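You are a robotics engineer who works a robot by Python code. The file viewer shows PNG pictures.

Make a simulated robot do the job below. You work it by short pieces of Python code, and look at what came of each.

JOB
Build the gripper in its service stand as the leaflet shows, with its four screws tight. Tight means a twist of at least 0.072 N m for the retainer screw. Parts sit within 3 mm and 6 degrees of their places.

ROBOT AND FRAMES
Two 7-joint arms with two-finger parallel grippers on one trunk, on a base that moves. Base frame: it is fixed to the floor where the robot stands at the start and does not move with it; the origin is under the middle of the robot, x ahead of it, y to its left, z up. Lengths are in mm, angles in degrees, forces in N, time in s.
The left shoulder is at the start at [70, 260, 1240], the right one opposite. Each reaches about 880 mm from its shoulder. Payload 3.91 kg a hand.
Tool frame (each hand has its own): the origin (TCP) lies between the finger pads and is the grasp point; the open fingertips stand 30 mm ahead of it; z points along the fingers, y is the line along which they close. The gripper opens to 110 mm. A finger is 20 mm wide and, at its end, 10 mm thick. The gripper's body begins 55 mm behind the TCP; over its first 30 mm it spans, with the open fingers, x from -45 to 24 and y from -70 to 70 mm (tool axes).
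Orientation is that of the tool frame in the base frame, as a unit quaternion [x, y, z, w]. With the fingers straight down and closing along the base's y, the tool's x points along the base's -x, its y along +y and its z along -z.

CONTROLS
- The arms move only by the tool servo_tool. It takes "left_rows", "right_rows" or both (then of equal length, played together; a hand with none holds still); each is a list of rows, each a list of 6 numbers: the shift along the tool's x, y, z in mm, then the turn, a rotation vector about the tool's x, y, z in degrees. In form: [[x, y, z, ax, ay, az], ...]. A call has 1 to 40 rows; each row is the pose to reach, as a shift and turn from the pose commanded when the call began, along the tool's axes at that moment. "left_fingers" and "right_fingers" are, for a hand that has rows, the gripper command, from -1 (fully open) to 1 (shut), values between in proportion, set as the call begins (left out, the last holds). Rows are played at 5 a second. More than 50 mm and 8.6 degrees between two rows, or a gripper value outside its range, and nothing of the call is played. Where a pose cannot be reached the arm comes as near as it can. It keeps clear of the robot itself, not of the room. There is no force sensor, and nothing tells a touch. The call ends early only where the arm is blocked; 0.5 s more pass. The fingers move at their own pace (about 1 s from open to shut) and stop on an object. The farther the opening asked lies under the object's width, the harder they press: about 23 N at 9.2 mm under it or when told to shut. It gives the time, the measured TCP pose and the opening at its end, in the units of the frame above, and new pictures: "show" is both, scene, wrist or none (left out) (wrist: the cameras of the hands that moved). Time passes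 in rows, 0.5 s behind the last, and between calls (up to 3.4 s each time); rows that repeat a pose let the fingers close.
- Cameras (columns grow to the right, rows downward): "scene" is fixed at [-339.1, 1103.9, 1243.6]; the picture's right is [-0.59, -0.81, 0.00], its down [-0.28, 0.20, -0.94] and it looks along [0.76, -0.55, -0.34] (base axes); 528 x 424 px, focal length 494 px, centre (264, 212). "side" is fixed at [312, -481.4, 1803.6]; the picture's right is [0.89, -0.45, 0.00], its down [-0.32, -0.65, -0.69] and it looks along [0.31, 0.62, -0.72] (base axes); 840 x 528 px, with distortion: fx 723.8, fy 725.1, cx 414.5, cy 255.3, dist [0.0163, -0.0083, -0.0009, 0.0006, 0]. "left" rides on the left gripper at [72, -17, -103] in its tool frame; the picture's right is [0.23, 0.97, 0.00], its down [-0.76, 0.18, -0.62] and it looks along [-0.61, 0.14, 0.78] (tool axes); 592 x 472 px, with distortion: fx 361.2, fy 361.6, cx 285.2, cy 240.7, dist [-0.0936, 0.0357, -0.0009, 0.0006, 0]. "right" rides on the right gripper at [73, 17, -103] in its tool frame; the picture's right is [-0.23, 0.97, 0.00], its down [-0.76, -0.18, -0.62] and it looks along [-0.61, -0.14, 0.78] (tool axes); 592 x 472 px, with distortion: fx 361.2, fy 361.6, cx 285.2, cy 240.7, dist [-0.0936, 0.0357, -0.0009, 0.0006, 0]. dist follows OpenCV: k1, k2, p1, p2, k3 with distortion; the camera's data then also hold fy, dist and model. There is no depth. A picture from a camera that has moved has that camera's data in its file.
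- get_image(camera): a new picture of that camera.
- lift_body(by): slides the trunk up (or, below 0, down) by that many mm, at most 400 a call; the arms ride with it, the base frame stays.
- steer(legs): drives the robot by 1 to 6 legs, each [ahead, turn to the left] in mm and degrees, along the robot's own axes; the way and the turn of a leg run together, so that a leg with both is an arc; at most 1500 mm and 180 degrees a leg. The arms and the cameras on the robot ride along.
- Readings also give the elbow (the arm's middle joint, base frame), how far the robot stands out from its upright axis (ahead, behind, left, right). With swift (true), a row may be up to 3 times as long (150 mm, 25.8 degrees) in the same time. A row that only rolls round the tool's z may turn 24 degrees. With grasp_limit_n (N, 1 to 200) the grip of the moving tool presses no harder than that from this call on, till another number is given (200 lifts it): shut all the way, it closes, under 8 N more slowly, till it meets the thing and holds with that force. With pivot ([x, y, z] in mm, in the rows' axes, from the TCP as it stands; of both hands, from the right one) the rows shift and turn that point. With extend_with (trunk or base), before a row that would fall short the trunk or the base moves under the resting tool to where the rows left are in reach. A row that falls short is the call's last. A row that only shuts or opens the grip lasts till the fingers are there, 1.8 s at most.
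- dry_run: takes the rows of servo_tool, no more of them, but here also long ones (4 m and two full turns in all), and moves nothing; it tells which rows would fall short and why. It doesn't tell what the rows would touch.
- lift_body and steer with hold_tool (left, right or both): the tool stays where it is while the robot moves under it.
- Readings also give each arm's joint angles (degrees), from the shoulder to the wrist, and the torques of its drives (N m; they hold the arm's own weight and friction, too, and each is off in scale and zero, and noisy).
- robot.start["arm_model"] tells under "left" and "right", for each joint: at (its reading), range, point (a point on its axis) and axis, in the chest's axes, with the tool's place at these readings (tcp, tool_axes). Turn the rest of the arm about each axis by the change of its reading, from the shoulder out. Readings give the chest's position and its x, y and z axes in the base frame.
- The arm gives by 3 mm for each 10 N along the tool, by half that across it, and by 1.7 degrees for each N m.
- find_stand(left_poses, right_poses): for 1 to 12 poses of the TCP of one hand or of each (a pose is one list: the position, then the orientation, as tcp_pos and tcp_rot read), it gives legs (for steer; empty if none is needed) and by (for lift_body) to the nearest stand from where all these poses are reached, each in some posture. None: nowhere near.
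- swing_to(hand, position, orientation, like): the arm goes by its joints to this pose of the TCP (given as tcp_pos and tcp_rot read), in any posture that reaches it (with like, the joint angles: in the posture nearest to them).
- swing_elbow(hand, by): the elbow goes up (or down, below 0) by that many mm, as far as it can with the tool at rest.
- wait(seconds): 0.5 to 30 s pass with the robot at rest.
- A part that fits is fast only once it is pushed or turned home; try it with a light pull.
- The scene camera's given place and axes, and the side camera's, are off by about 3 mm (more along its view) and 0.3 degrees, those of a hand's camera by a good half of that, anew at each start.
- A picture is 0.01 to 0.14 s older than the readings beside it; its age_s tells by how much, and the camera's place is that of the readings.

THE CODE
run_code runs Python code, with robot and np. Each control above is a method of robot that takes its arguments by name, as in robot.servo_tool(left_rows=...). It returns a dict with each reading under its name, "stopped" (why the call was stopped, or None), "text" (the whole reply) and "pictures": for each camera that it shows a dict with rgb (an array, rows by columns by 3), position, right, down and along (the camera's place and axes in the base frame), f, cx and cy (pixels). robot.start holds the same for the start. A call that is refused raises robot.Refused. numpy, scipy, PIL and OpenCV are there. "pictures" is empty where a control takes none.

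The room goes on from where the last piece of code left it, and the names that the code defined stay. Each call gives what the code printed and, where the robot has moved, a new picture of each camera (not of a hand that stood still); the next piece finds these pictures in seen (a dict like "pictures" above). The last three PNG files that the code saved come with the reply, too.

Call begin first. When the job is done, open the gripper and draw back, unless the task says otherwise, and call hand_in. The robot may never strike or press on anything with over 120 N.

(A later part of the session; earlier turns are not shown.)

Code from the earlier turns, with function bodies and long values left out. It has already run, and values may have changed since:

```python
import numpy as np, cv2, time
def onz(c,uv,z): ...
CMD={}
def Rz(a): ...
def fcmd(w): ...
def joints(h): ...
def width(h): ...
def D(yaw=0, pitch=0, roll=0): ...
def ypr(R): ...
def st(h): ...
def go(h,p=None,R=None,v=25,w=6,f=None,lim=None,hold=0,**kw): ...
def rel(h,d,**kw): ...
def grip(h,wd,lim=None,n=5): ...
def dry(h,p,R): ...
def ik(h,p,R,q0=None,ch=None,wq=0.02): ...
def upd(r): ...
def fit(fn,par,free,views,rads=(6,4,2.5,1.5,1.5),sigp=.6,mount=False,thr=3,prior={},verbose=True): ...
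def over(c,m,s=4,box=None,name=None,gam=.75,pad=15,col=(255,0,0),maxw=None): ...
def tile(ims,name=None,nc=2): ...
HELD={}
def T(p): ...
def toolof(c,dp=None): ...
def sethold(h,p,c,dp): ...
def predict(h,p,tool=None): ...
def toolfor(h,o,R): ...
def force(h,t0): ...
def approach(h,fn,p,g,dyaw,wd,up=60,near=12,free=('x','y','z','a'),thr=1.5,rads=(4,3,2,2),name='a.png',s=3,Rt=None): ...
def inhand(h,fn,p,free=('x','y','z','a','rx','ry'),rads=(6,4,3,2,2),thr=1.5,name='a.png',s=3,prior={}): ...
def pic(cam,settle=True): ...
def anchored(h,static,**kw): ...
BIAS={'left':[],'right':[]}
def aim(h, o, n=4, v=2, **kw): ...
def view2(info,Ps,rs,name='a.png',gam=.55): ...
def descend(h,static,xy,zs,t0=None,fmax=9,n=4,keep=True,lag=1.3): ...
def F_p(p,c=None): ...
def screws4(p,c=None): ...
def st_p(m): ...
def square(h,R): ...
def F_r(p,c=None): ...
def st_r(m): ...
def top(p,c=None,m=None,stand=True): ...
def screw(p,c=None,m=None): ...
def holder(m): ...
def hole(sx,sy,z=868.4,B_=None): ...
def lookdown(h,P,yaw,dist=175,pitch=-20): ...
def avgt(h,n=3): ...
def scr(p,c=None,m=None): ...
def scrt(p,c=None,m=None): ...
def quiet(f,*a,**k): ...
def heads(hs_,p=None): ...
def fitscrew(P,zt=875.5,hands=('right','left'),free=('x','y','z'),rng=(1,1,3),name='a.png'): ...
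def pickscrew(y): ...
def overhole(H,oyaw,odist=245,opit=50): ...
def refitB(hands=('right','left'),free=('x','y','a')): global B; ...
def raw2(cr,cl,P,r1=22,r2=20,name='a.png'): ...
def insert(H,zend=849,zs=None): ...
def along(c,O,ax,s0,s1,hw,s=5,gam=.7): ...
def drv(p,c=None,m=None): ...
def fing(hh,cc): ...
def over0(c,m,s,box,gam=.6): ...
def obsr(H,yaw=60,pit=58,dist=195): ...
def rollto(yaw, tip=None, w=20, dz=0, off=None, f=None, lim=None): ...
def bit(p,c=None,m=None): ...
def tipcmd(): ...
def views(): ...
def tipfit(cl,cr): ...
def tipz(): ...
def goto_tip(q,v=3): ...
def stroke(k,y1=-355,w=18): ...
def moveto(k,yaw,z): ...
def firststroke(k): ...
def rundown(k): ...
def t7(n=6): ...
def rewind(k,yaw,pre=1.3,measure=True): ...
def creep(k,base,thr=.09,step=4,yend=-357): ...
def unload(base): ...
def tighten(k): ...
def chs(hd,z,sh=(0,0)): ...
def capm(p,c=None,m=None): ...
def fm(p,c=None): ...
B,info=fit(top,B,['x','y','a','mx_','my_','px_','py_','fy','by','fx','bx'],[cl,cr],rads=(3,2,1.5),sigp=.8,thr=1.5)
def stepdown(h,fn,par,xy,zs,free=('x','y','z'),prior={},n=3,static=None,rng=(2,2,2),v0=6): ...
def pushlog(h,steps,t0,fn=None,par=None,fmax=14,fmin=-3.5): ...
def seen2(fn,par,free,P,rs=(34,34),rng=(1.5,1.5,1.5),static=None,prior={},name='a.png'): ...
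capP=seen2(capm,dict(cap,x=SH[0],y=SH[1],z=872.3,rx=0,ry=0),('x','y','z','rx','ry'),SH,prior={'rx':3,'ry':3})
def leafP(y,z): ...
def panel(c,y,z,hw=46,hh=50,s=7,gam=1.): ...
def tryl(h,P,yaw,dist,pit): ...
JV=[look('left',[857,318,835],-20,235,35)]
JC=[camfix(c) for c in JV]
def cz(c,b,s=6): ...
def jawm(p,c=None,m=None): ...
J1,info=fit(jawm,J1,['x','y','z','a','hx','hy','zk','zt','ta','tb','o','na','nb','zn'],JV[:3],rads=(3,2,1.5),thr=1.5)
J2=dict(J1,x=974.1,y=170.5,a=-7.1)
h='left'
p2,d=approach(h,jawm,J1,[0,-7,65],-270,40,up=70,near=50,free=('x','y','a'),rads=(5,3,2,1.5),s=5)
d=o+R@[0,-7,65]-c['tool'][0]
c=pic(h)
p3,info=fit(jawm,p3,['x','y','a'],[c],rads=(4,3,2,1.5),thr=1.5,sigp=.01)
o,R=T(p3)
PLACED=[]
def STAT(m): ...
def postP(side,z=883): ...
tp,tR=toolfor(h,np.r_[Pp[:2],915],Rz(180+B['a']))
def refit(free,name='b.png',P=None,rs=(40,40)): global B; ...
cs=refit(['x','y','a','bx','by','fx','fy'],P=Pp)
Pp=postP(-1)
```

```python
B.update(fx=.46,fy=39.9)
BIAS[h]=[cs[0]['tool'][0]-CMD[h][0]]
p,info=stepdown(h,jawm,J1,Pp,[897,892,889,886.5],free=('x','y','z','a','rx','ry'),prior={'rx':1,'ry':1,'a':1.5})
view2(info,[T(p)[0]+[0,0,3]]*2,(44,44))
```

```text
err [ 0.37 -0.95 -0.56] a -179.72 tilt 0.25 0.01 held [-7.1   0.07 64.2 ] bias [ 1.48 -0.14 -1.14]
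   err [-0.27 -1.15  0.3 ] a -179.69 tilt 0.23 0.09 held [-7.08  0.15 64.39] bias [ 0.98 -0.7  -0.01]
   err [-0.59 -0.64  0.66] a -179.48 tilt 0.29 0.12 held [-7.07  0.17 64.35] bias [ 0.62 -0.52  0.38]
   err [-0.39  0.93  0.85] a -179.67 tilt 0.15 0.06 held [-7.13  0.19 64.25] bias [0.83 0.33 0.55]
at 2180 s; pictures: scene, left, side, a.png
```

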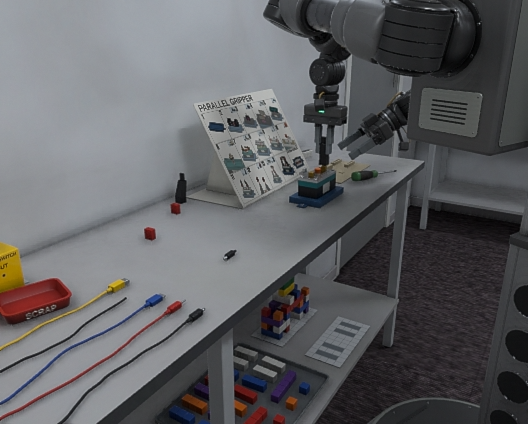

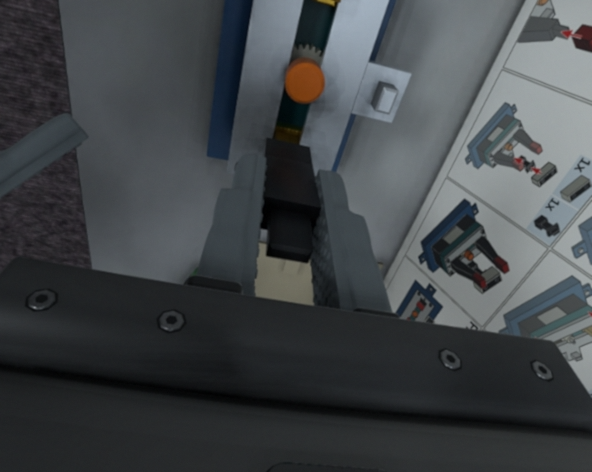

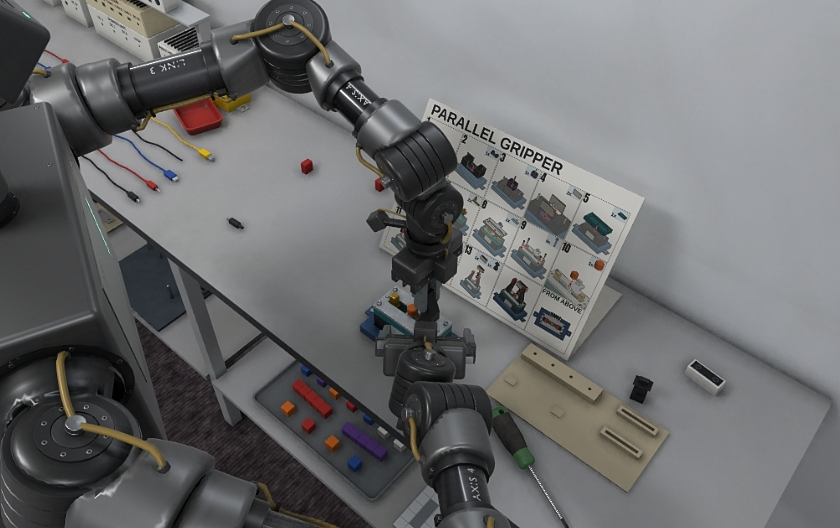

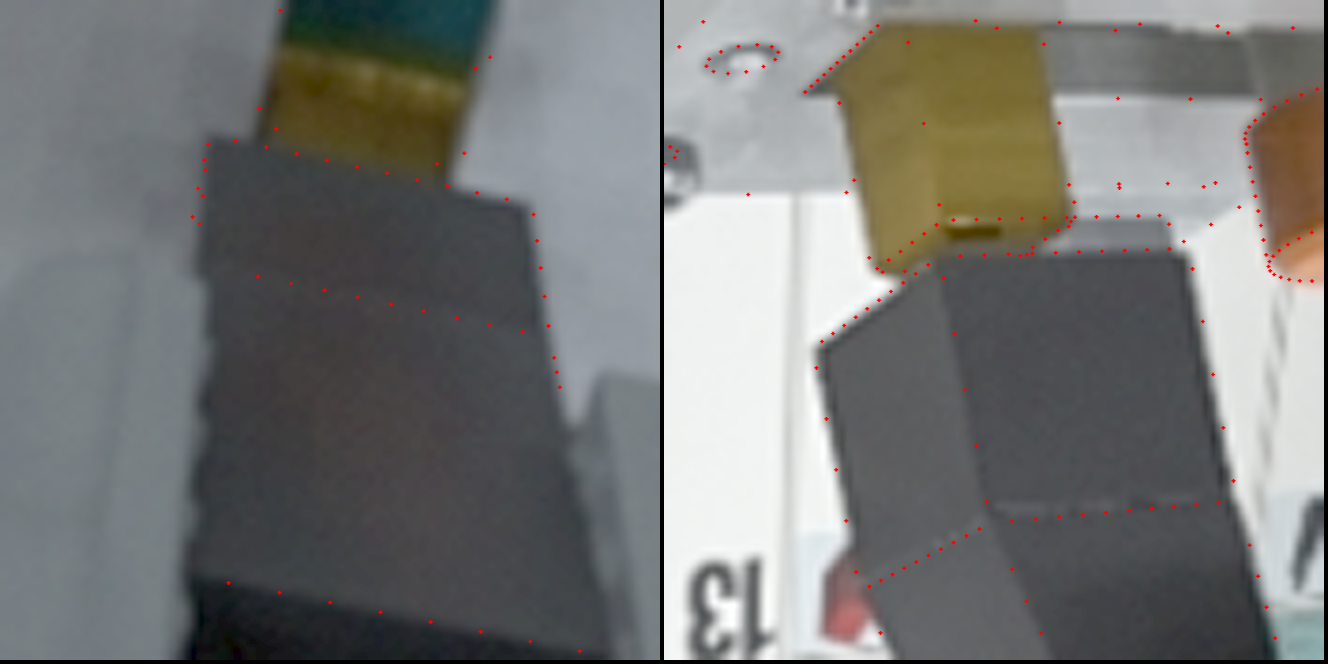

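```python
B['nopostb']=1
t0=avgt(h,3)
ok,q,c=descend(h,STAT,Pp,[885.3,884,882.7,881.3,879.5,877,874.5,872,870.5,869.3,868.3],t0,fmax=6,n=3,lag=1.8)
cr=anchored('right',STAT); raw2(cr,c,Pp-[0,0,8],40,44); print(ok,q)
```

```text
z 885.3 err [-0.26  0.72 -0.  ] F [0.1 0.4 0.5]
  z 884.0 err [-0.04  0.35 -0.42] F [0.  0.  0.2]
  z 882.7 err [-0.56 -1.04 -0.36] F [0.2 0.6 1.1]
  z 881.3 err [-0.52 -1.14  0.83] F [-0.1  0.8  1.3]
  z 879.5 err [-0.51 -0.78 -0.15] F [0.3 0.2 0.4]
  z 877.0 err [0.28 0.88 0.09] F [ 0.1 -0.6  0.6]
  z 874.5 err [ 0.57  0.45 -0.17] F [-0.3  0.7  1.5]
  z 872.0 err [0.63 0.13 0.67] F [0.3 0.9 0.9]
  z 870.5 err [-0.51 -0.8  -0.01] F [0.9 0.6 0.4]
  z 869.3 err [-0.43 -0.87 -0.29] F [0.6 0.7 0.5]
  z 868.3 err [-0.22 -0.56  1.2 ] F [ 1.3 -0.3  3.4]
True [ 674.87061881 -103.48196809  869.49981847]
at 2194 s; pictures: scene, left, side, a.png
```

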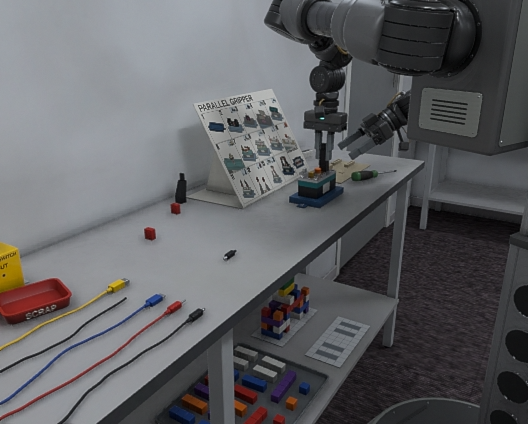

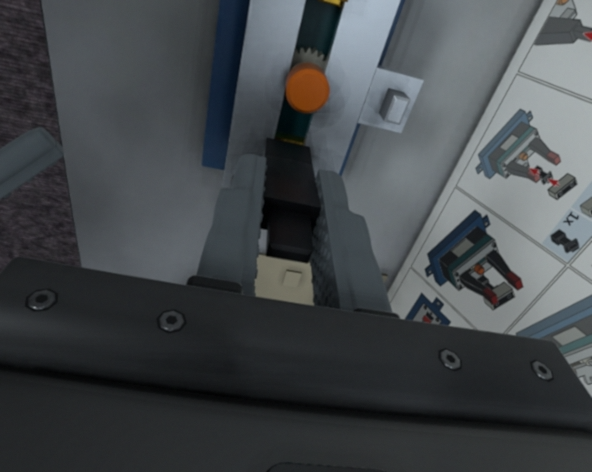

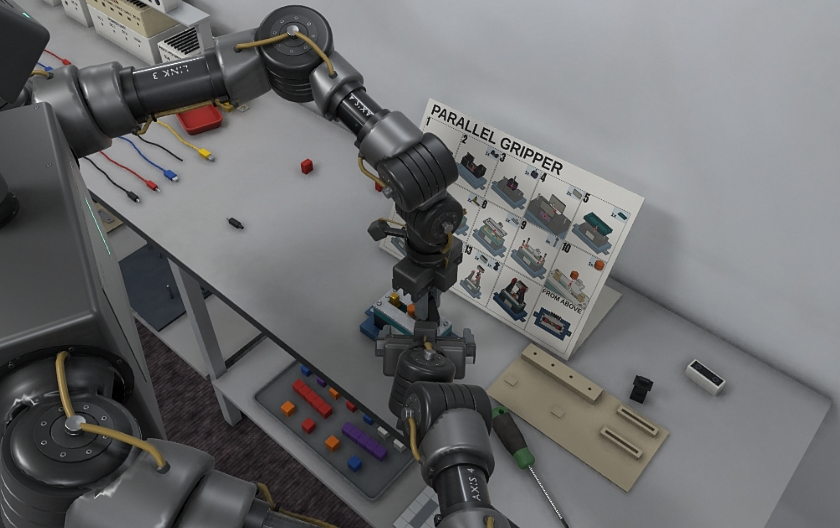

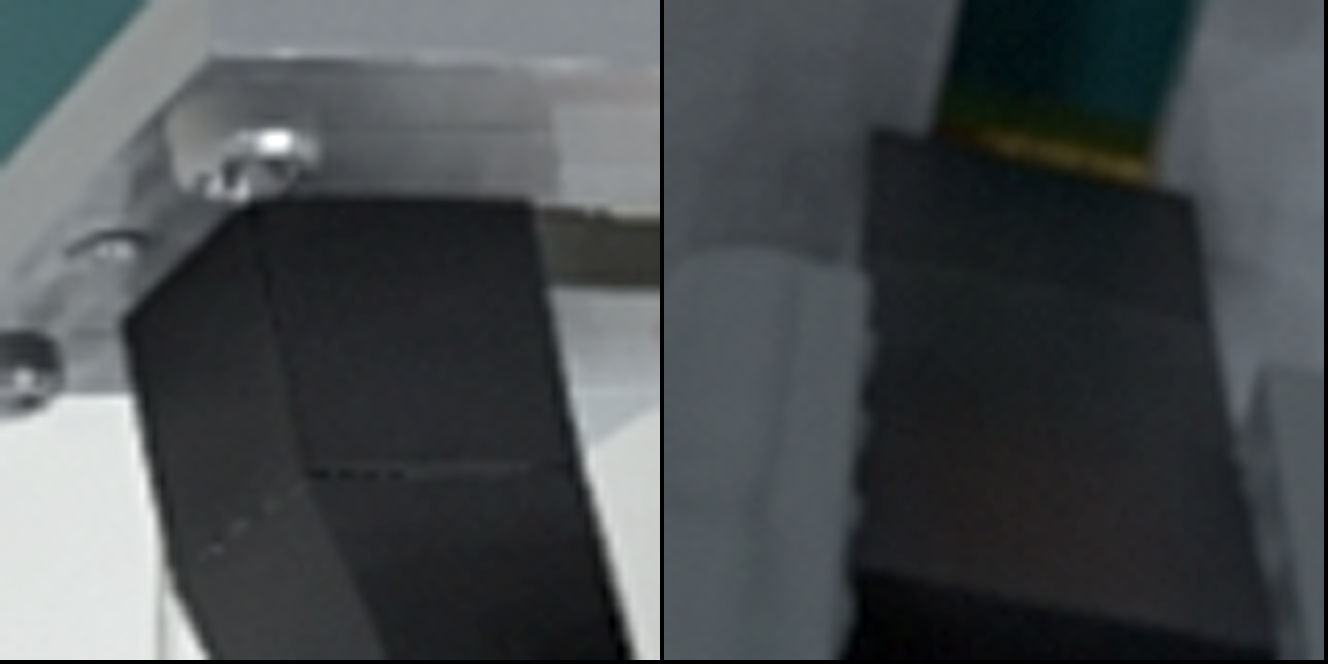

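```python
pushlog(h,[-1.5,-1.5,-1.5,-1],t0,jawm,J1,fmax=11.5)
print('pull'); aim(h,np.r_[Pp[:2],869.2],n=8); pushlog(h,[.8,.8,.8],t0,jawm,J1,fmax=30,fmin=-3)
```

```text
cmd 866.2 hand [ 674.87 -103.5   869.52] F [0.8 0.9 6.1] seen [ 674.78 -103.4   869.34]
   cmd 864.7 hand [ 674.91 -103.52  869.46] F [-0.8  0.6  9.4] seen [ 674.84 -103.45  869.27]
   cmd 863.2 hand [ 674.91 -103.51  869.47] F [ 0.4 -1.3 11.2] seen [ 674.81 -103.41  869.3 ]
   cmd 862.2 hand [ 674.9  -103.49  869.41] F [ 0.7 -1.2 12.4] seen [ 674.83 -103.42  869.26]
pull
   cmd 869.4 hand [ 675.25 -101.91  869.55] F [ 0.1 -0.3  0.7] seen [ 675.14 -101.84  869.37]
   cmd 870.2 hand [ 675.39 -102.14  869.84] F [ 0.2  0.2 -1. ] seen [ 675.32 -102.04  869.7 ]
   cmd 871.0 hand [ 675.32 -102.01  870.04] F [ 0.1 -0.5 -3.5] seen [ 675.23 -101.99  869.67]
at 2206 s; pictures: scene, side
```

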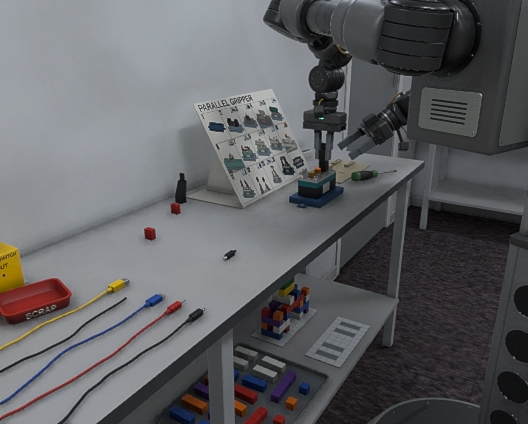

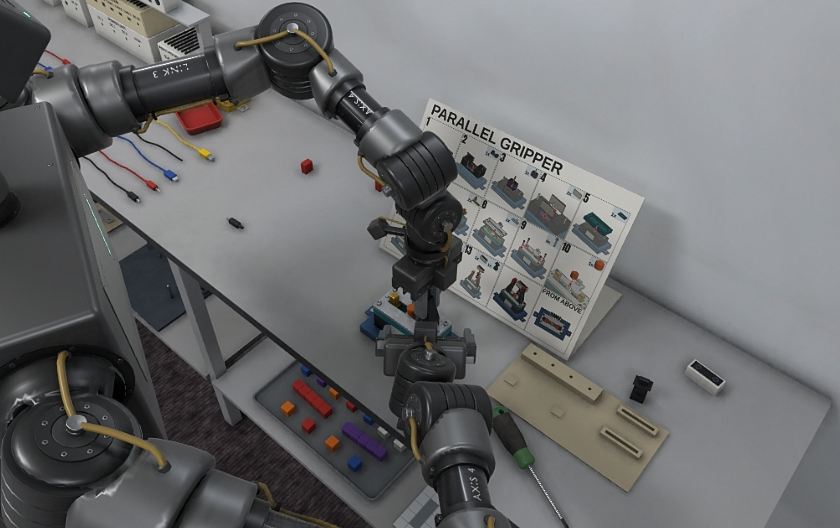

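```python
rel(h,[0,-1.2,-1.5],v=1); pushlog(h,[-1.5,-1.5],t0,jawm,J1,fmax=9); rel(h,[0,0,2.6],v=1)
grip(h,25,n=3); grip(h,40,n=2); rel(h,[0,0,58],v=10)
JR=seen2(jawm,dict(J1,x=Pp[0],y=Pp[1],z=869.3,a=180.2,rx=0,ry=0),('x','y','z','a','rx','ry'),Pp+[0,5,25],rs=(85,85),prior={'rx':3,'ry':3})
def inB(p): return (Rz(-B['a'])@(T(p)[0]-[B['x'],B['y'],0])).round(2)
print(inB(JR))
```

```text
cmd 868.0 hand [ 674.99 -103.87  869.53] F [ 0.7 -0.8  2.7] seen [ 674.88 -103.77  869.36]
   cmd 866.5 hand [ 675.   -103.89  869.49] F [0.5 0.4 4.1] seen [ 674.89 -103.78  869.35]
  coarse [ 0.  -0.5  0.5]
x=675.31(0.14) y=-103.78(0.14) z=869.55(0.11) a=180.35(0.39) rx=0.26(0.14) ry=0.06(0.13) | n 876 med 0.26
[  0.01 -40.54 869.55]
at 2215 s; pictures: scene, left, side, a.png
```

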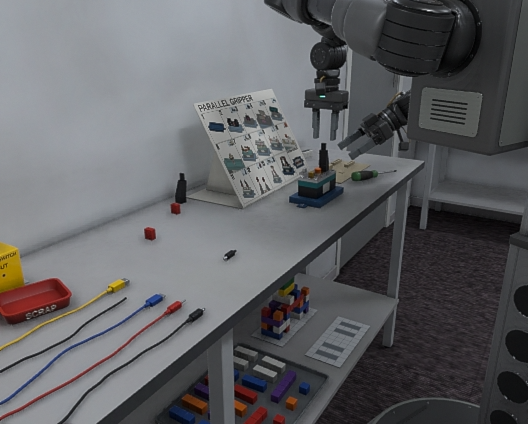

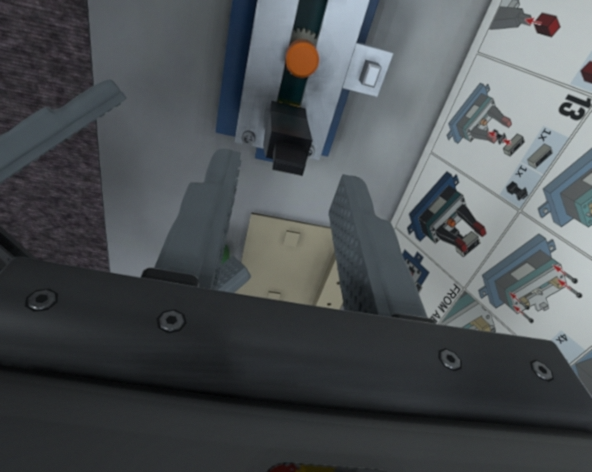

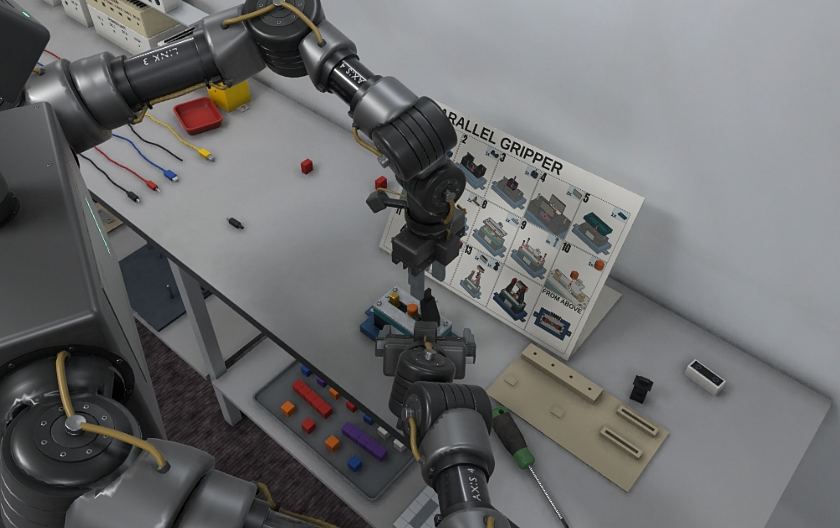

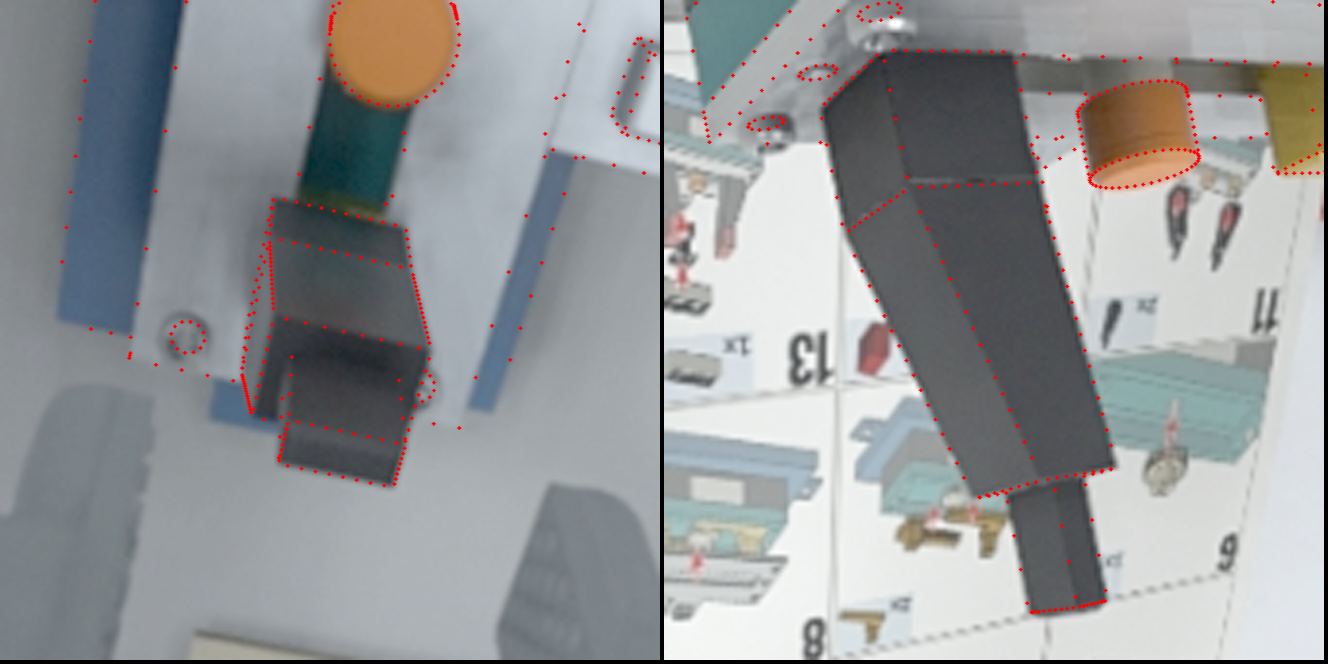

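```python
PLACED.append((jawm,JR))
def boxpts(x0,x1,y0,y1,z0,z1,st=8):
    g=np.meshgrid(*[np.linspace(a,b,max(2,int((b-a)/st)+1)) for a,b in((x0,x1),(y0,y1),(z0,z1))],indexing='ij'); return np.stack(g,-1).reshape(-1,3)
def handpts(h,w):
    cy=-17 if h=='left' else 17; an=np.arange(16)*np.pi/8
    wr=np.array([[52*np.cos(a),52*np.sin(a),z] for a in an for z in np.arange(-270,-119,15)])
    return np.vstack([boxpts(-10,10,w/2,w/2+15,-55,30,5),boxpts(-10,10,-w/2-15,-w/2,-55,30,5),boxpts(-45,24,-70,70,-85,-55),boxpts(-50,32,-70,70,-120,-85),wr,boxpts(55,95,cy-20,cy+20,-128,-85)])
def dbox(P,lo,hi): return np.linalg.norm(np.maximum(0,np.maximum(np.array(lo)-P,P-np.array(hi))),axis=1).min()
ub=np.array([.555,0,1])/np.hypot(.555,1); nb_=np.array([ub[2],0,-ub[0]])
def dleaf(P):
    Q=P-np.array([801,0,800]); Q[:,0]-=15*(130-P[:,1])/420
    return dbox(np.c_[Q@ub,Q[:,1],Q@nb_],[0,-292,-3],[310,134,8])
T1=np.array([866,398.]); T2=np.array([926,239.])
print(onz(JC[0],(430.8,124),823),onz(JC[0],(224.5,165.5),823),onz(JC[2],(403.5,179),823))
ten=T(J2)[0]+Rz(J2['a'])@[0,J2['o'],72]; print(ten)
for flip in(0,1):
  for hd in(-35,-42,-50,-58,-66):
    for pit in(45,60,72):
        R=D(hd,pit) if not flip else D(hd+180,-pit); p=ten-R[:,2]*20; P=p+handpts('left',30)@R.T
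        q,e=ik('left',p,R,q0=[89,61,-100,88,-47,7,80-180*flip])
        print(flip,hd,pit,'wall %.0f leaf %.0f tip %.0f table %.0f'%(1025-P[:,0].max(),dleaf(P),dbox(P,[912,230,800],[945,262,824]),P[:,2].min()-800),q.round(0),round(e,1))
```

```text
[864.26074756 401.26129097 823.        ] [927.45162741 244.61797966 823.        ] [927.97948851 245.61419559 823.        ]
[972.99724023 161.64651562 870.70259545]
0 -35 45 wall 23 leaf 0 tip 68 table 57 [ 74.  48. -96.  81. -26. -19.  99.] 0.0
0 -35 60 wall 24 leaf 0 tip 53 table 41 [ 64.  52. -95.  84.  -0. -22.  87.] 0.0
0 -35 72 wall 24 leaf 3 tip 39 table 13 [ 55.  51. -92.  82.  19. -19.  78.] 0.0
0 -42 45 wall 21 leaf 0 tip 68 table 57 [ 74.  49. -96.  78. -25. -12.  92.] 0.0
0 -42 60 wall 22 leaf 5 tip 43 table 41 [ 64.  52. -94.  81.  -2. -13.  84.] 0.0
0 -42 72 wall 23 leaf 14 tip 30 table 13 [ 55.  51. -90.  79.  16.  -8.  77.] 0.0
0 -50 45 wall 12 leaf 4 tip 61 table 57 [ 74.  49. -96.  74. -25.  -2.  85.] 0.0
0 -50 60 wall 20 leaf 15 tip 32 table 41 [ 64.  52. -93.  77.  -4.  -1.  79.] 0.0
0 -50 72 wall 21 leaf 27 tip 17 table 13 [ 55.  52. -88.  74.  12.   4.  75.] 0.0
0 -58 45 wall 4 leaf 10 tip 59 table 57 [ 75.  48. -97.  69. -26.   7.  78.] 0.0
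0 -58 60 wall 15 leaf 27 tip 27 table 41 [ 64.  51. -91.  71.  -7.  10.  74.] 0.0
0 -58 72 wall 20 leaf 39 tip 8 table 13 [ 55.  51. -85.  68.   7.  17.  72.] 0.0
0 -66 45 wall -3 leaf 19 tip 59 table 57 [ 76.  46. -98.  63. -27.  17.  71.] 0.0
0 -66 60 wall 5 leaf 38 tip 28 table 41 [ 65.  50. -91.  64. -11.  22.  69.] 0.0
0 -66 72 wall 11 leaf 52 tip 9 table 13 [ 55.  48. -82.  60.   0.  30.  67.] 0.0
1 -35 45 wall 23 leaf 0 tip 68 table 57 [ 74.  48. -96.  81. -26. -19. -81.] 0.0
1 -35 60 wall 24 leaf 6 tip 45 table 57 [ 64.  52. -95.  84.  -0. -22. -93.] 0.0
1 -35 72 wall 24 leaf 9 tip 27 table 51 [  55.   51.  -92.   82.   19.  -19. -102.] 0.0
1 -42 45 wall 21 leaf 5 tip 68 table 57 [ 74.  49. -96.  78. -25. -12. -88.] 0.0
1 -42 60 wall 22 leaf 12 tip 45 table 57 [ 64.  52. -94.  81.  -2. -13. -96.] 0.0
1 -42 72 wall 23 leaf 19 tip 27 table 51 [  55.   51.  -90.   79.   16.   -8. -103.] 0.0
1 -50 45 wall 20 leaf 13 tip 68 table 57 [ 74.  49. -96.  74. -25.  -2. -95.] 0.0
1 -50 60 wall 20 leaf 24 tip 45 table 57 [  64.   52.  -93.   77.   -4.   -1. -101.] 0.0
1 -50 72 wall 21 leaf 32 tip 27 table 51 [  55.   52.  -88.   74.   12.    4. -105.] 0.0
1 -58 45 wall 12 leaf 22 tip 68 table 57 [  75.   48.  -97.   69.  -26.    7. -102.] 0.0
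1 -58 60 wall 19 leaf 36 tip 45 table 57 [  64.   51.  -91.   71.   -7.   10. -106.] 0.0
1 -58 72 wall 20 leaf 45 tip 27 table 51 [  55.   51.  -85.   68.    7.   17. -108.] 0.0
1 -66 45 wall 3 leaf 33 tip 68 table 57 [  76.   46.  -98.   63.  -27.   17. -109.] 0.0
1 -66 60 wall 10 leaf 48 tip 45 table 57 [  65.   50.  -91.   64.  -11.   22. -111.] 0.0
1 -66 72 wall 14 leaf 58 tip 27 table 51 [  55.   48.  -82.   59.    0.   30. -113.] 0.0
at 2215 s; pictures: none, as the robot has not moved
```

```python
go('right',[520,-210,975],D(42,45),w=6,v=15)
RJ=D(-63+180,-68); ten=T(J2)[0]+Rz(J2['a'])@[0,J2['o'],77]; pJ=ten-RJ[:,2]*22
def clear(p,R,w=30):
    P=p+handpts('left',w)@R.T; return 'wall %.0f leaf %.0f tip2 %.0f tip1 %.0f table %.0f'%(1025-P[:,0].max(),dleaf(P),dbox(P,[914,233,800],[941,257,824]),dbox(P,[851,389,800],[878,413,824]),P[:,2].min()-800)
for s in(0,40,80): print(s,clear(pJ-RJ[:,2]*s,RJ))
go(h,CMD[h][0]+[0,0,15],v=10); go(h,[700,120,1000],D(-150),w=8,f=fcmd(30)); go(h,[800,290,980],D(-243),w=8); st(h)
go(h,[880,300,950],D(117,-55),w=6,v=15); st(h)
go(h,pJ-RJ[:,2]*80,RJ,w=5,v=12); st(h)
c=pic(h); J2,info=fit(jawm,J2,['x','y','a'],[c,JV[3],JV[1]],rads=(5,3,2,1.5),thr=1.5,sigp=.8); print(info['dp'])
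over(info['cams'][0],jawm(J2),5,name='a.png',gam=.5,pad=20);
```

```text
0 wall 18 leaf 52 tip2 39 tip1 90 table 63
40 wall 35 leaf 73 tip2 56 tip1 90 table 78
80 wall 52 leaf 82 tip2 71 tip1 90 table 93
left p [800.7 289.4 980.8] ypr [117.    0.1   0.3] w 29.8 | err [ 0.7 -0.6  0.8] [-0.   0.3 -0. ] q [ 114.   49. -129.  101.  -67.   12.  -81.] stop None
left p [879.5 301.5 949.7] ypr [116.7 -55.1   0.1] w 29.8 | err [-0.5  1.5 -0.3] [-0.1  0.  -0.3] q [  90.   74. -118.   94.   -9.   15. -104.] stop None
left p [931.5 245.9 913.5] ypr [117.4 -67.9   0.6] w 29.8 | err [ 1.4 -0.  -0.4] [-0.   0.2 -0.2] q [  73.   62. -112.   78.   15.   21.  -99.] stop None
x=973.56(0.52) y=171.18(0.59) a=-6.78(0.47) | n 378 med 0.14
[[ 0.52050719 -0.1794213  -0.20841744]
 [ 0.08076843  0.2199797  -0.39098187]
 [-0.60115257 -0.04076593 -0.06586075]]
at 2229 s; pictures: scene, right, left, side, a.png
```

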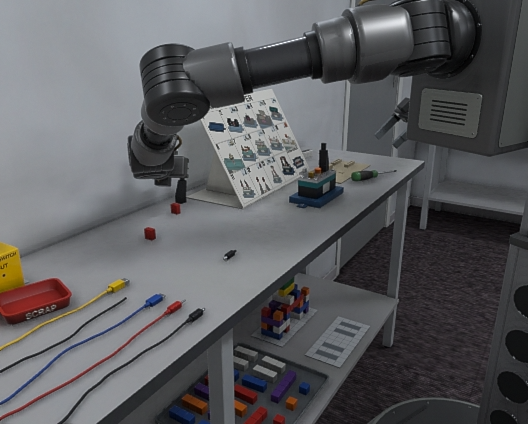

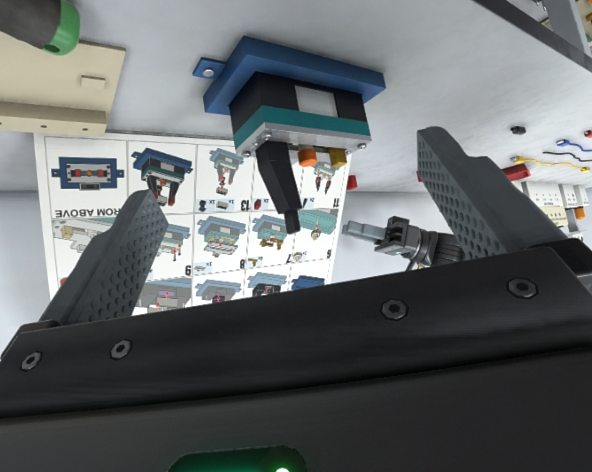

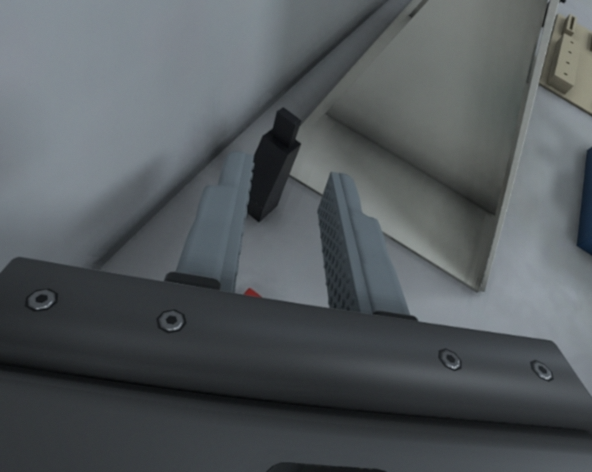

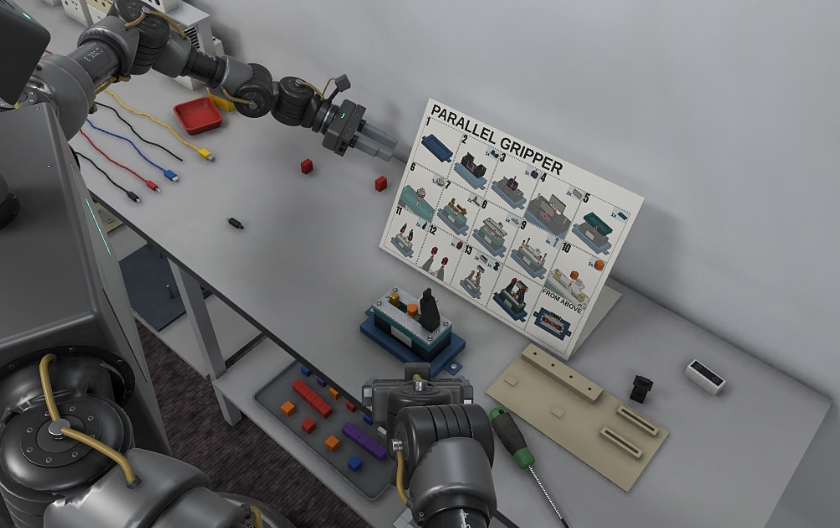

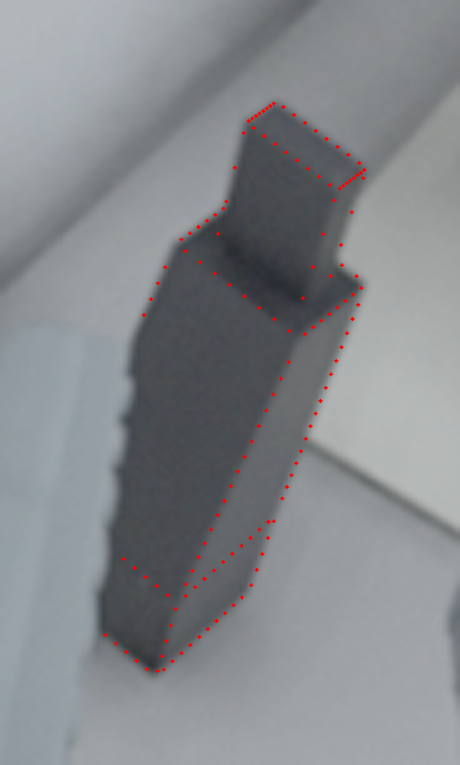

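```python
cc=info['cams'][0]; print([onz(cc,u,799).round(0) for u in[(100,264),(170,197),(330,52)]])
ten=T(J2)[0]+Rz(J2['a'])@[0,J2['o'],77]; pJ=ten-RJ[:,2]*22-(toolof(c,info['dp'][0])[0]-CMD[h][0])
go(h,pJ-RJ[:,2]*25,v=8); c=pic(h); j,info=fit(jawm,J2,['x','y'],[c],rads=(5,3,2,1.5),thr=1.5,sigp=.01)
tp,tR=c['tool']; r_=tR.T@(T(j)[0]+Rz(j['a'])@[0,j['o'],77]-tp); print('tenon in tool',r_.round(1))
t0=avgt(h,2); rel(h,RJ@(r_-[0,0,22]),v=4); print(force(h,t0).round(1))
c=pic(h); j,info=fit(jawm,J2,['x','y'],[c],rads=(5,3,2,1.5),thr=1.5,sigp=.01)
tp,tR=c['tool']; r_=tR.T@(T(j)[0]+Rz(j['a'])@[0,j['o'],77]-tp); print('tenon in tool',r_.round(1))
over(info['cams'][0],jawm(j),4,name='a.png',gam=.5,box=[200,130,380,300]);
```

```text
[array([1025.,  273.,  799.]), array([1025.,  207.,  799.]), array([1024.,  -43.,  799.])]
x=972.72(0.07) y=172.65(0.12) | n 129 med 0.17
tenon in tool [ 0.   0.1 46.7]
[-0.9  0.5 -0. ]
x=971.80(0.07) y=171.84(0.11) | n 109 med 0.19
tenon in tool [ 1.  -0.2 22.1]
at 2236 s; pictures: scene, left, side, a.png
```

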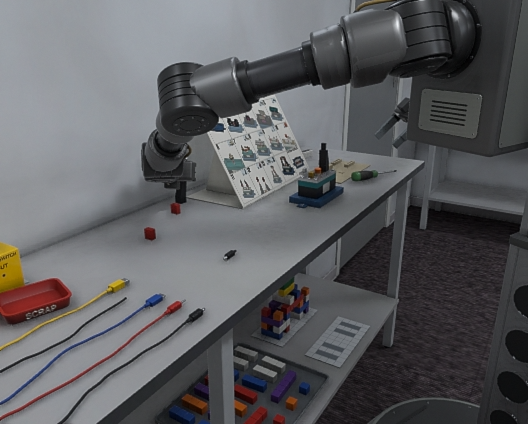

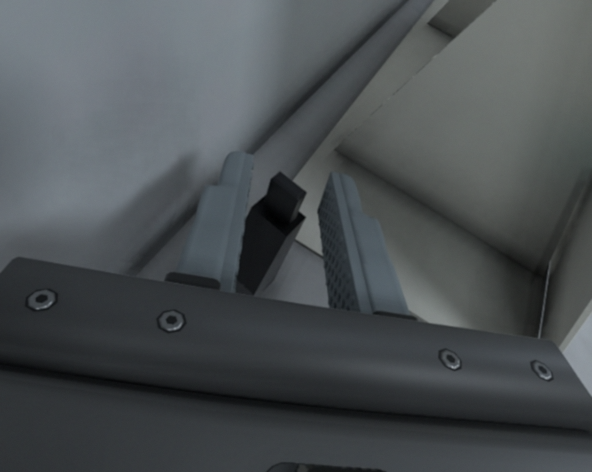

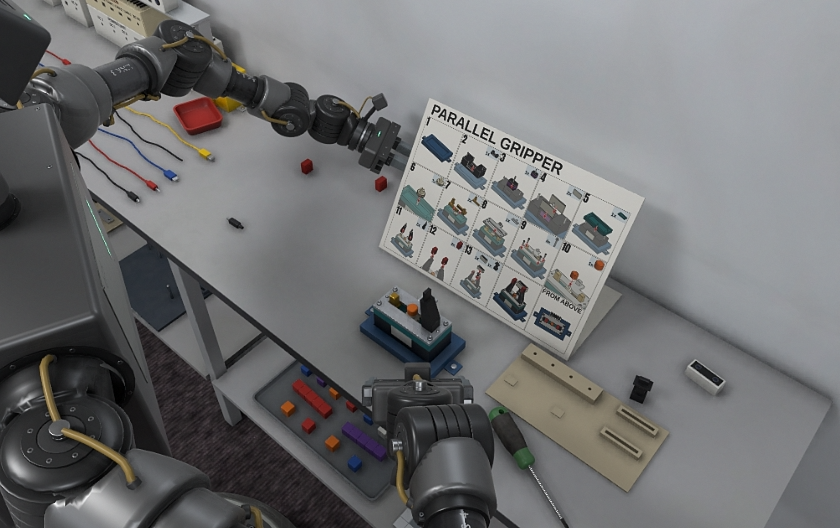

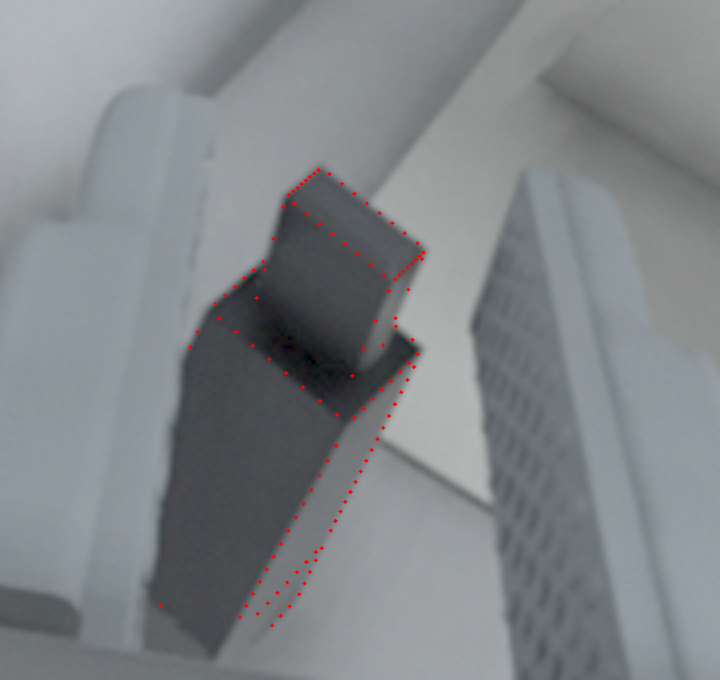

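```python
rel(h,Rz(-63)@[2.5,0,0],v=1.5); grip(h,18,n=3); grip(h,0,n=6); w0=width(h); c1=pic(h)
rel(h,[0,0,3.5],v=1.5); upd(robot.wait(seconds=2)); c2=pic(h); print(w0,width(h))
j1,info=fit(jawm,dict(j,rx=0,ry=0),['x','y','a'],[c1],rads=(6,4,3,2,1.5),thr=1.5,sigp=.01); sethold(h,j1,c1,np.zeros(3))
j2=predict(h,j1,c2['tool'])
tile([over(c1,jawm(j1),3.5,gam=.5,box=[200,130,380,300]),over(c2,jawm(j2),3.5,gam=.5,box=[200,130,380,300])],'a.png')
```

```text
13.6 13.6
x=972.90(0.12) y=171.77(0.14) a=-7.66(0.86) | n 58 med 0.15
held [-75.08  -4.69  40.61]
at 2243 s; pictures: scene, left, side, a.png
```

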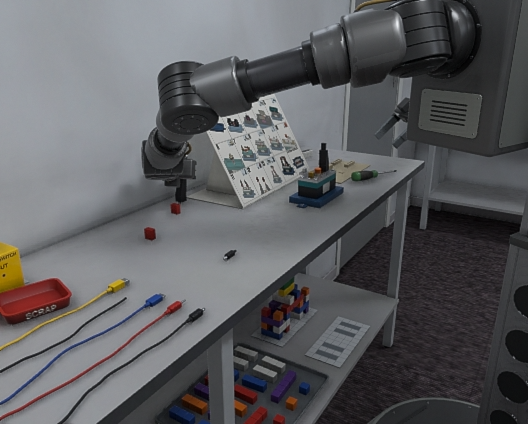

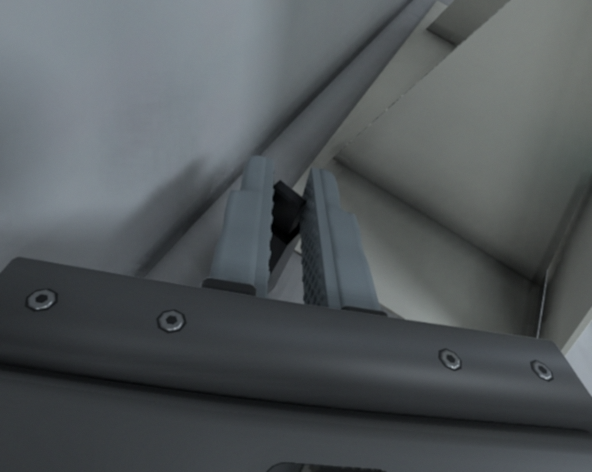

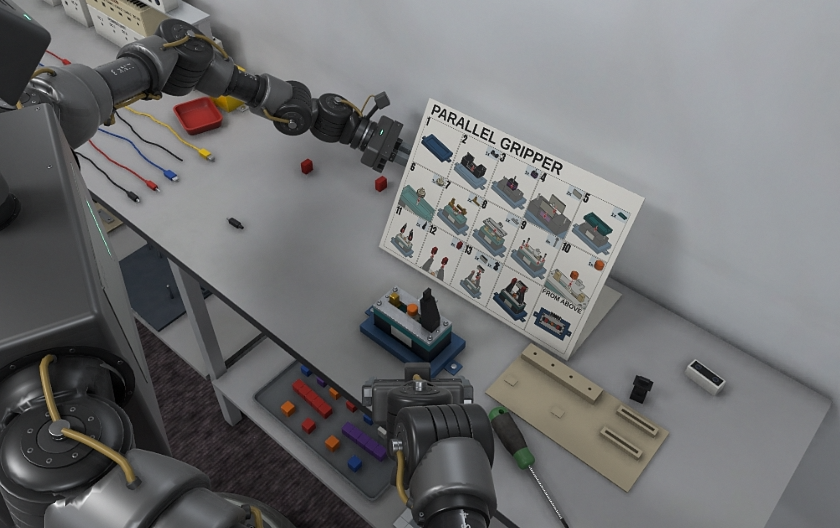

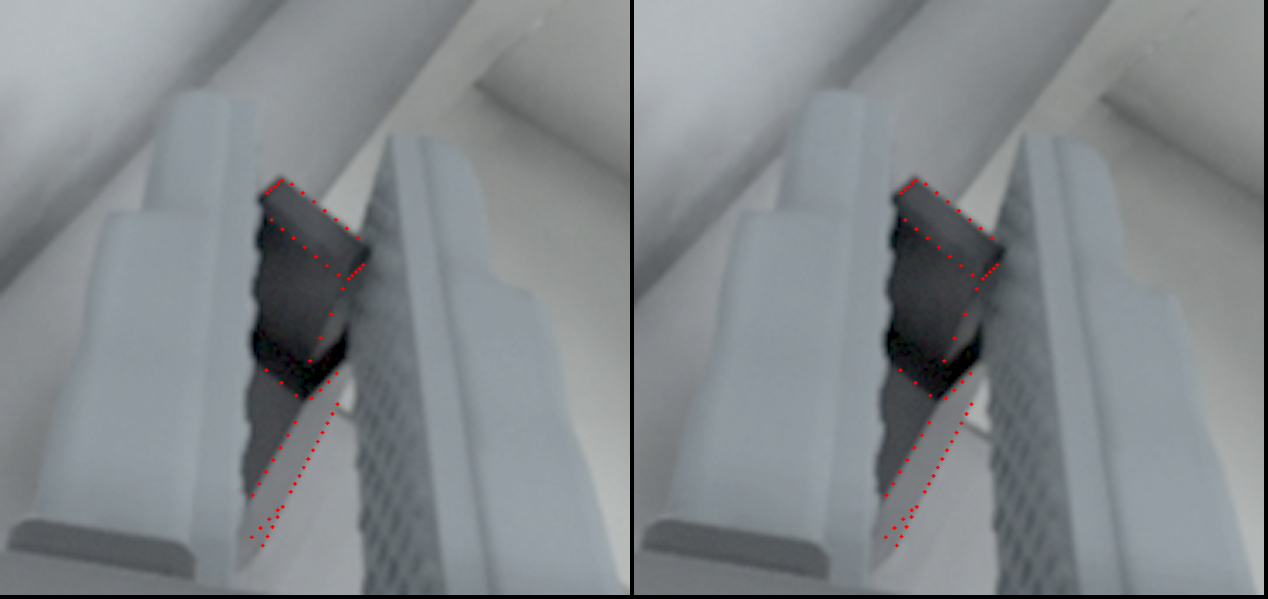

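```python
p0=CMD[h][0].copy()
path=[p0+[-30,8,3],p0+[-75,22,4],p0+[-130,55,4],p0+[-185,85,4]]
for P in path: print(clear(P,RJ,14),dry(h,P,RJ)[:60])
for P in path:
    go(h,P,v=8); print(width(h),joints(h).round(0)); assert width(h)>12.5
c=pic(h); j2=predict(h,j1,c['tool']); print(T(j2)[0]); t0=avgt(h,3)
rel(h,[0,0,-4.5],v=1.5)
for k in range(8):
    rel(h,[0,0,-.8],v=1); F=force(h,t0); upd(robot.wait(seconds=.5)); F=(F+force(h,t0))/2; print((CMD[h][0]-p0).round(1),F.round(1))
    if F[2]>2: break
c2=pic(h); tile([over(c,jawm(j2),3.5,gam=.5,box=[200,130,380,300]),over(c2,jawm(predict(h,j1,c2['tool'])),3.5,gam=.5,box=[200,130,380,300])],'a.png')
```

```text
wall 48 leaf 58 tip2 46 tip1 94 table 70 every row is in reach
wall 93 leaf 35 tip2 55 tip1 80 table 71 every row is in reach
wall 148 leaf 63 tip2 70 tip1 65 table 71 every row is in reach
wall 203 leaf 110 tip2 115 tip1 71 table 71 every row is in reach
13.6 [  71.   54. -113.   75.   16.   16.  -98.]
13.6 [  70.   60. -113.   87.   17.   10. -102.]
13.6 [  69.   68. -116.   97.   20.    8. -107.]
13.6 [  65.   75. -117.  107.   22.    6. -113.]
[787.12802801 258.96612332 807.67928041]
[-185.    85.    -1.3] [ 0.2 -0.3 -0.6]
[-185.    85.    -2.1] [ 0.   0.1 -0.1]
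[-185.    85.    -2.9] [ 0.3  0.1 -0.2]
[-185.    85.    -3.7] [ 0.2 -0.1 -0.1]
[-185.    85.    -4.5] [ 0.8 -0.8 -0.2]
[-185.    85.    -5.3] [-0.6 -0.9  2.5]
at 2261 s; pictures: scene, left, side, a.png
```

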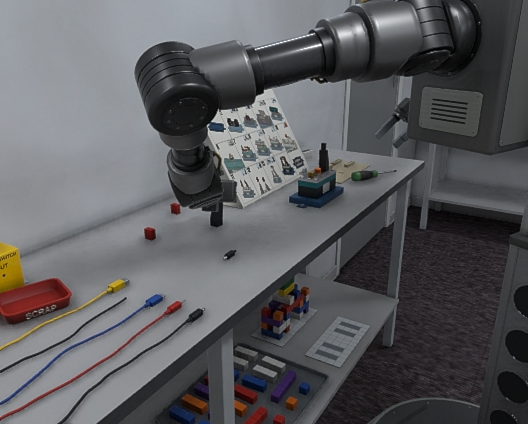

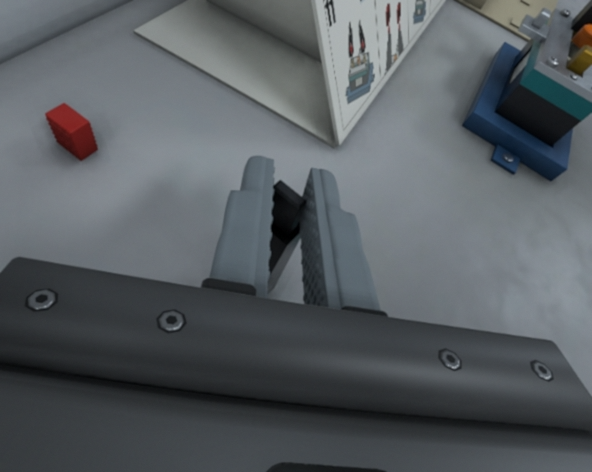

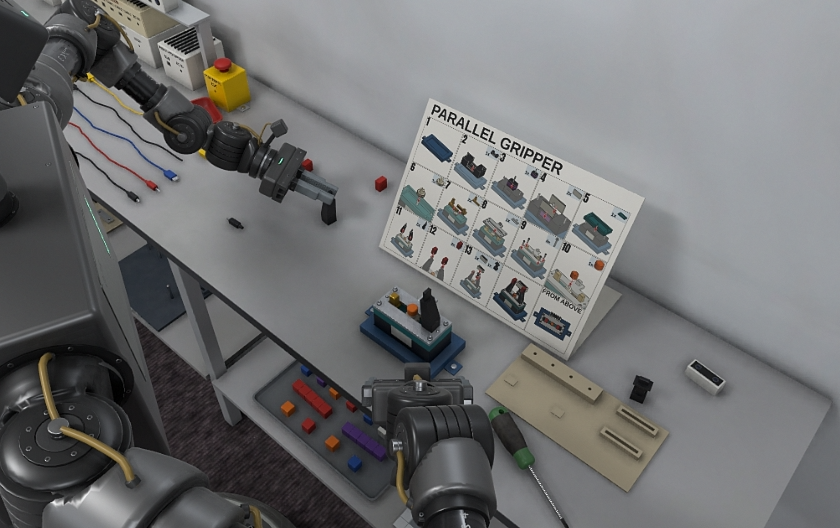

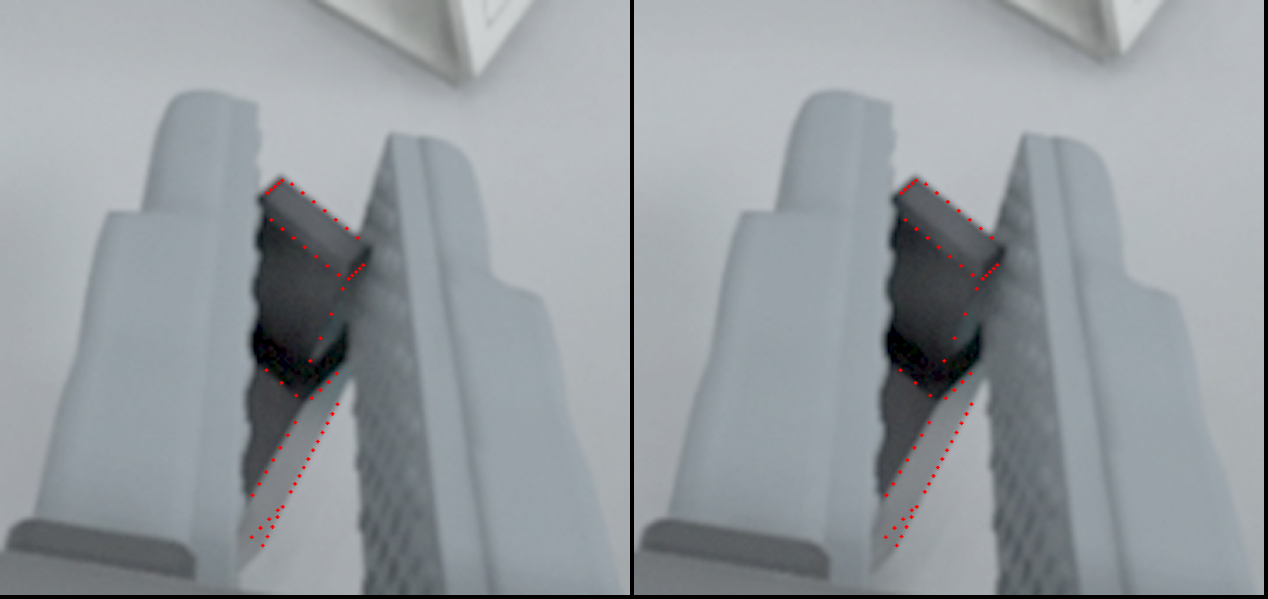

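```python
rel(h,[0,0,.8],v=1); grip(h,17,n=3); grip(h,32,n=3); c=pic(h)
j3,info=fit(jawm,dict(j1,x=j2['x'],y=j2['y'],z=799.3,rx=0,ry=0),['x','y','a'],[c],rads=(5,3,2,1.5),thr=1.5,sigp=.01)
rel(h,-RJ[:,2]*25+[0,0,8],v=5); rel(h,[0,0,50],v=12)
go(h,[j3['x'],j3['y']+10,960],D(-260),w=6,f=fcmd(40)); st(h)
p2,d=approach(h,jawm,j3,[0,-7,65],-270,40,up=70,near=50,free=('x','y','a'),rads=(5,3,2,1.5),s=5)
```

```text
x=786.77(0.08) y=256.86(0.11) a=-7.45(0.55) | n 106 med 0.24
left p [788.1 264.9 961. ] ypr [100.1  -0.2   0.3] w 39.8 | err [ 1.3 -2.   1. ] [-0.2  0.3  0.1] q [ 106.   49. -118.  103.  -72.    7.  -95.] stop None
left p [786.2 251.5 914.6] ypr [82.7  0.1  0.1] w 39.8 | err [0.4 1.5 0.3] [0.1 0.1 0.2] q [ 101.   46. -120.  100.  -67.    4. -111.] stop None
x=786.77(0.61) y=256.43(0.64) a=-7.85(0.47) | n 164 med 0.21
to go [ -0.8   -0.56 -49.93]
at 2273 s; pictures: scene, left, side, a.png
```

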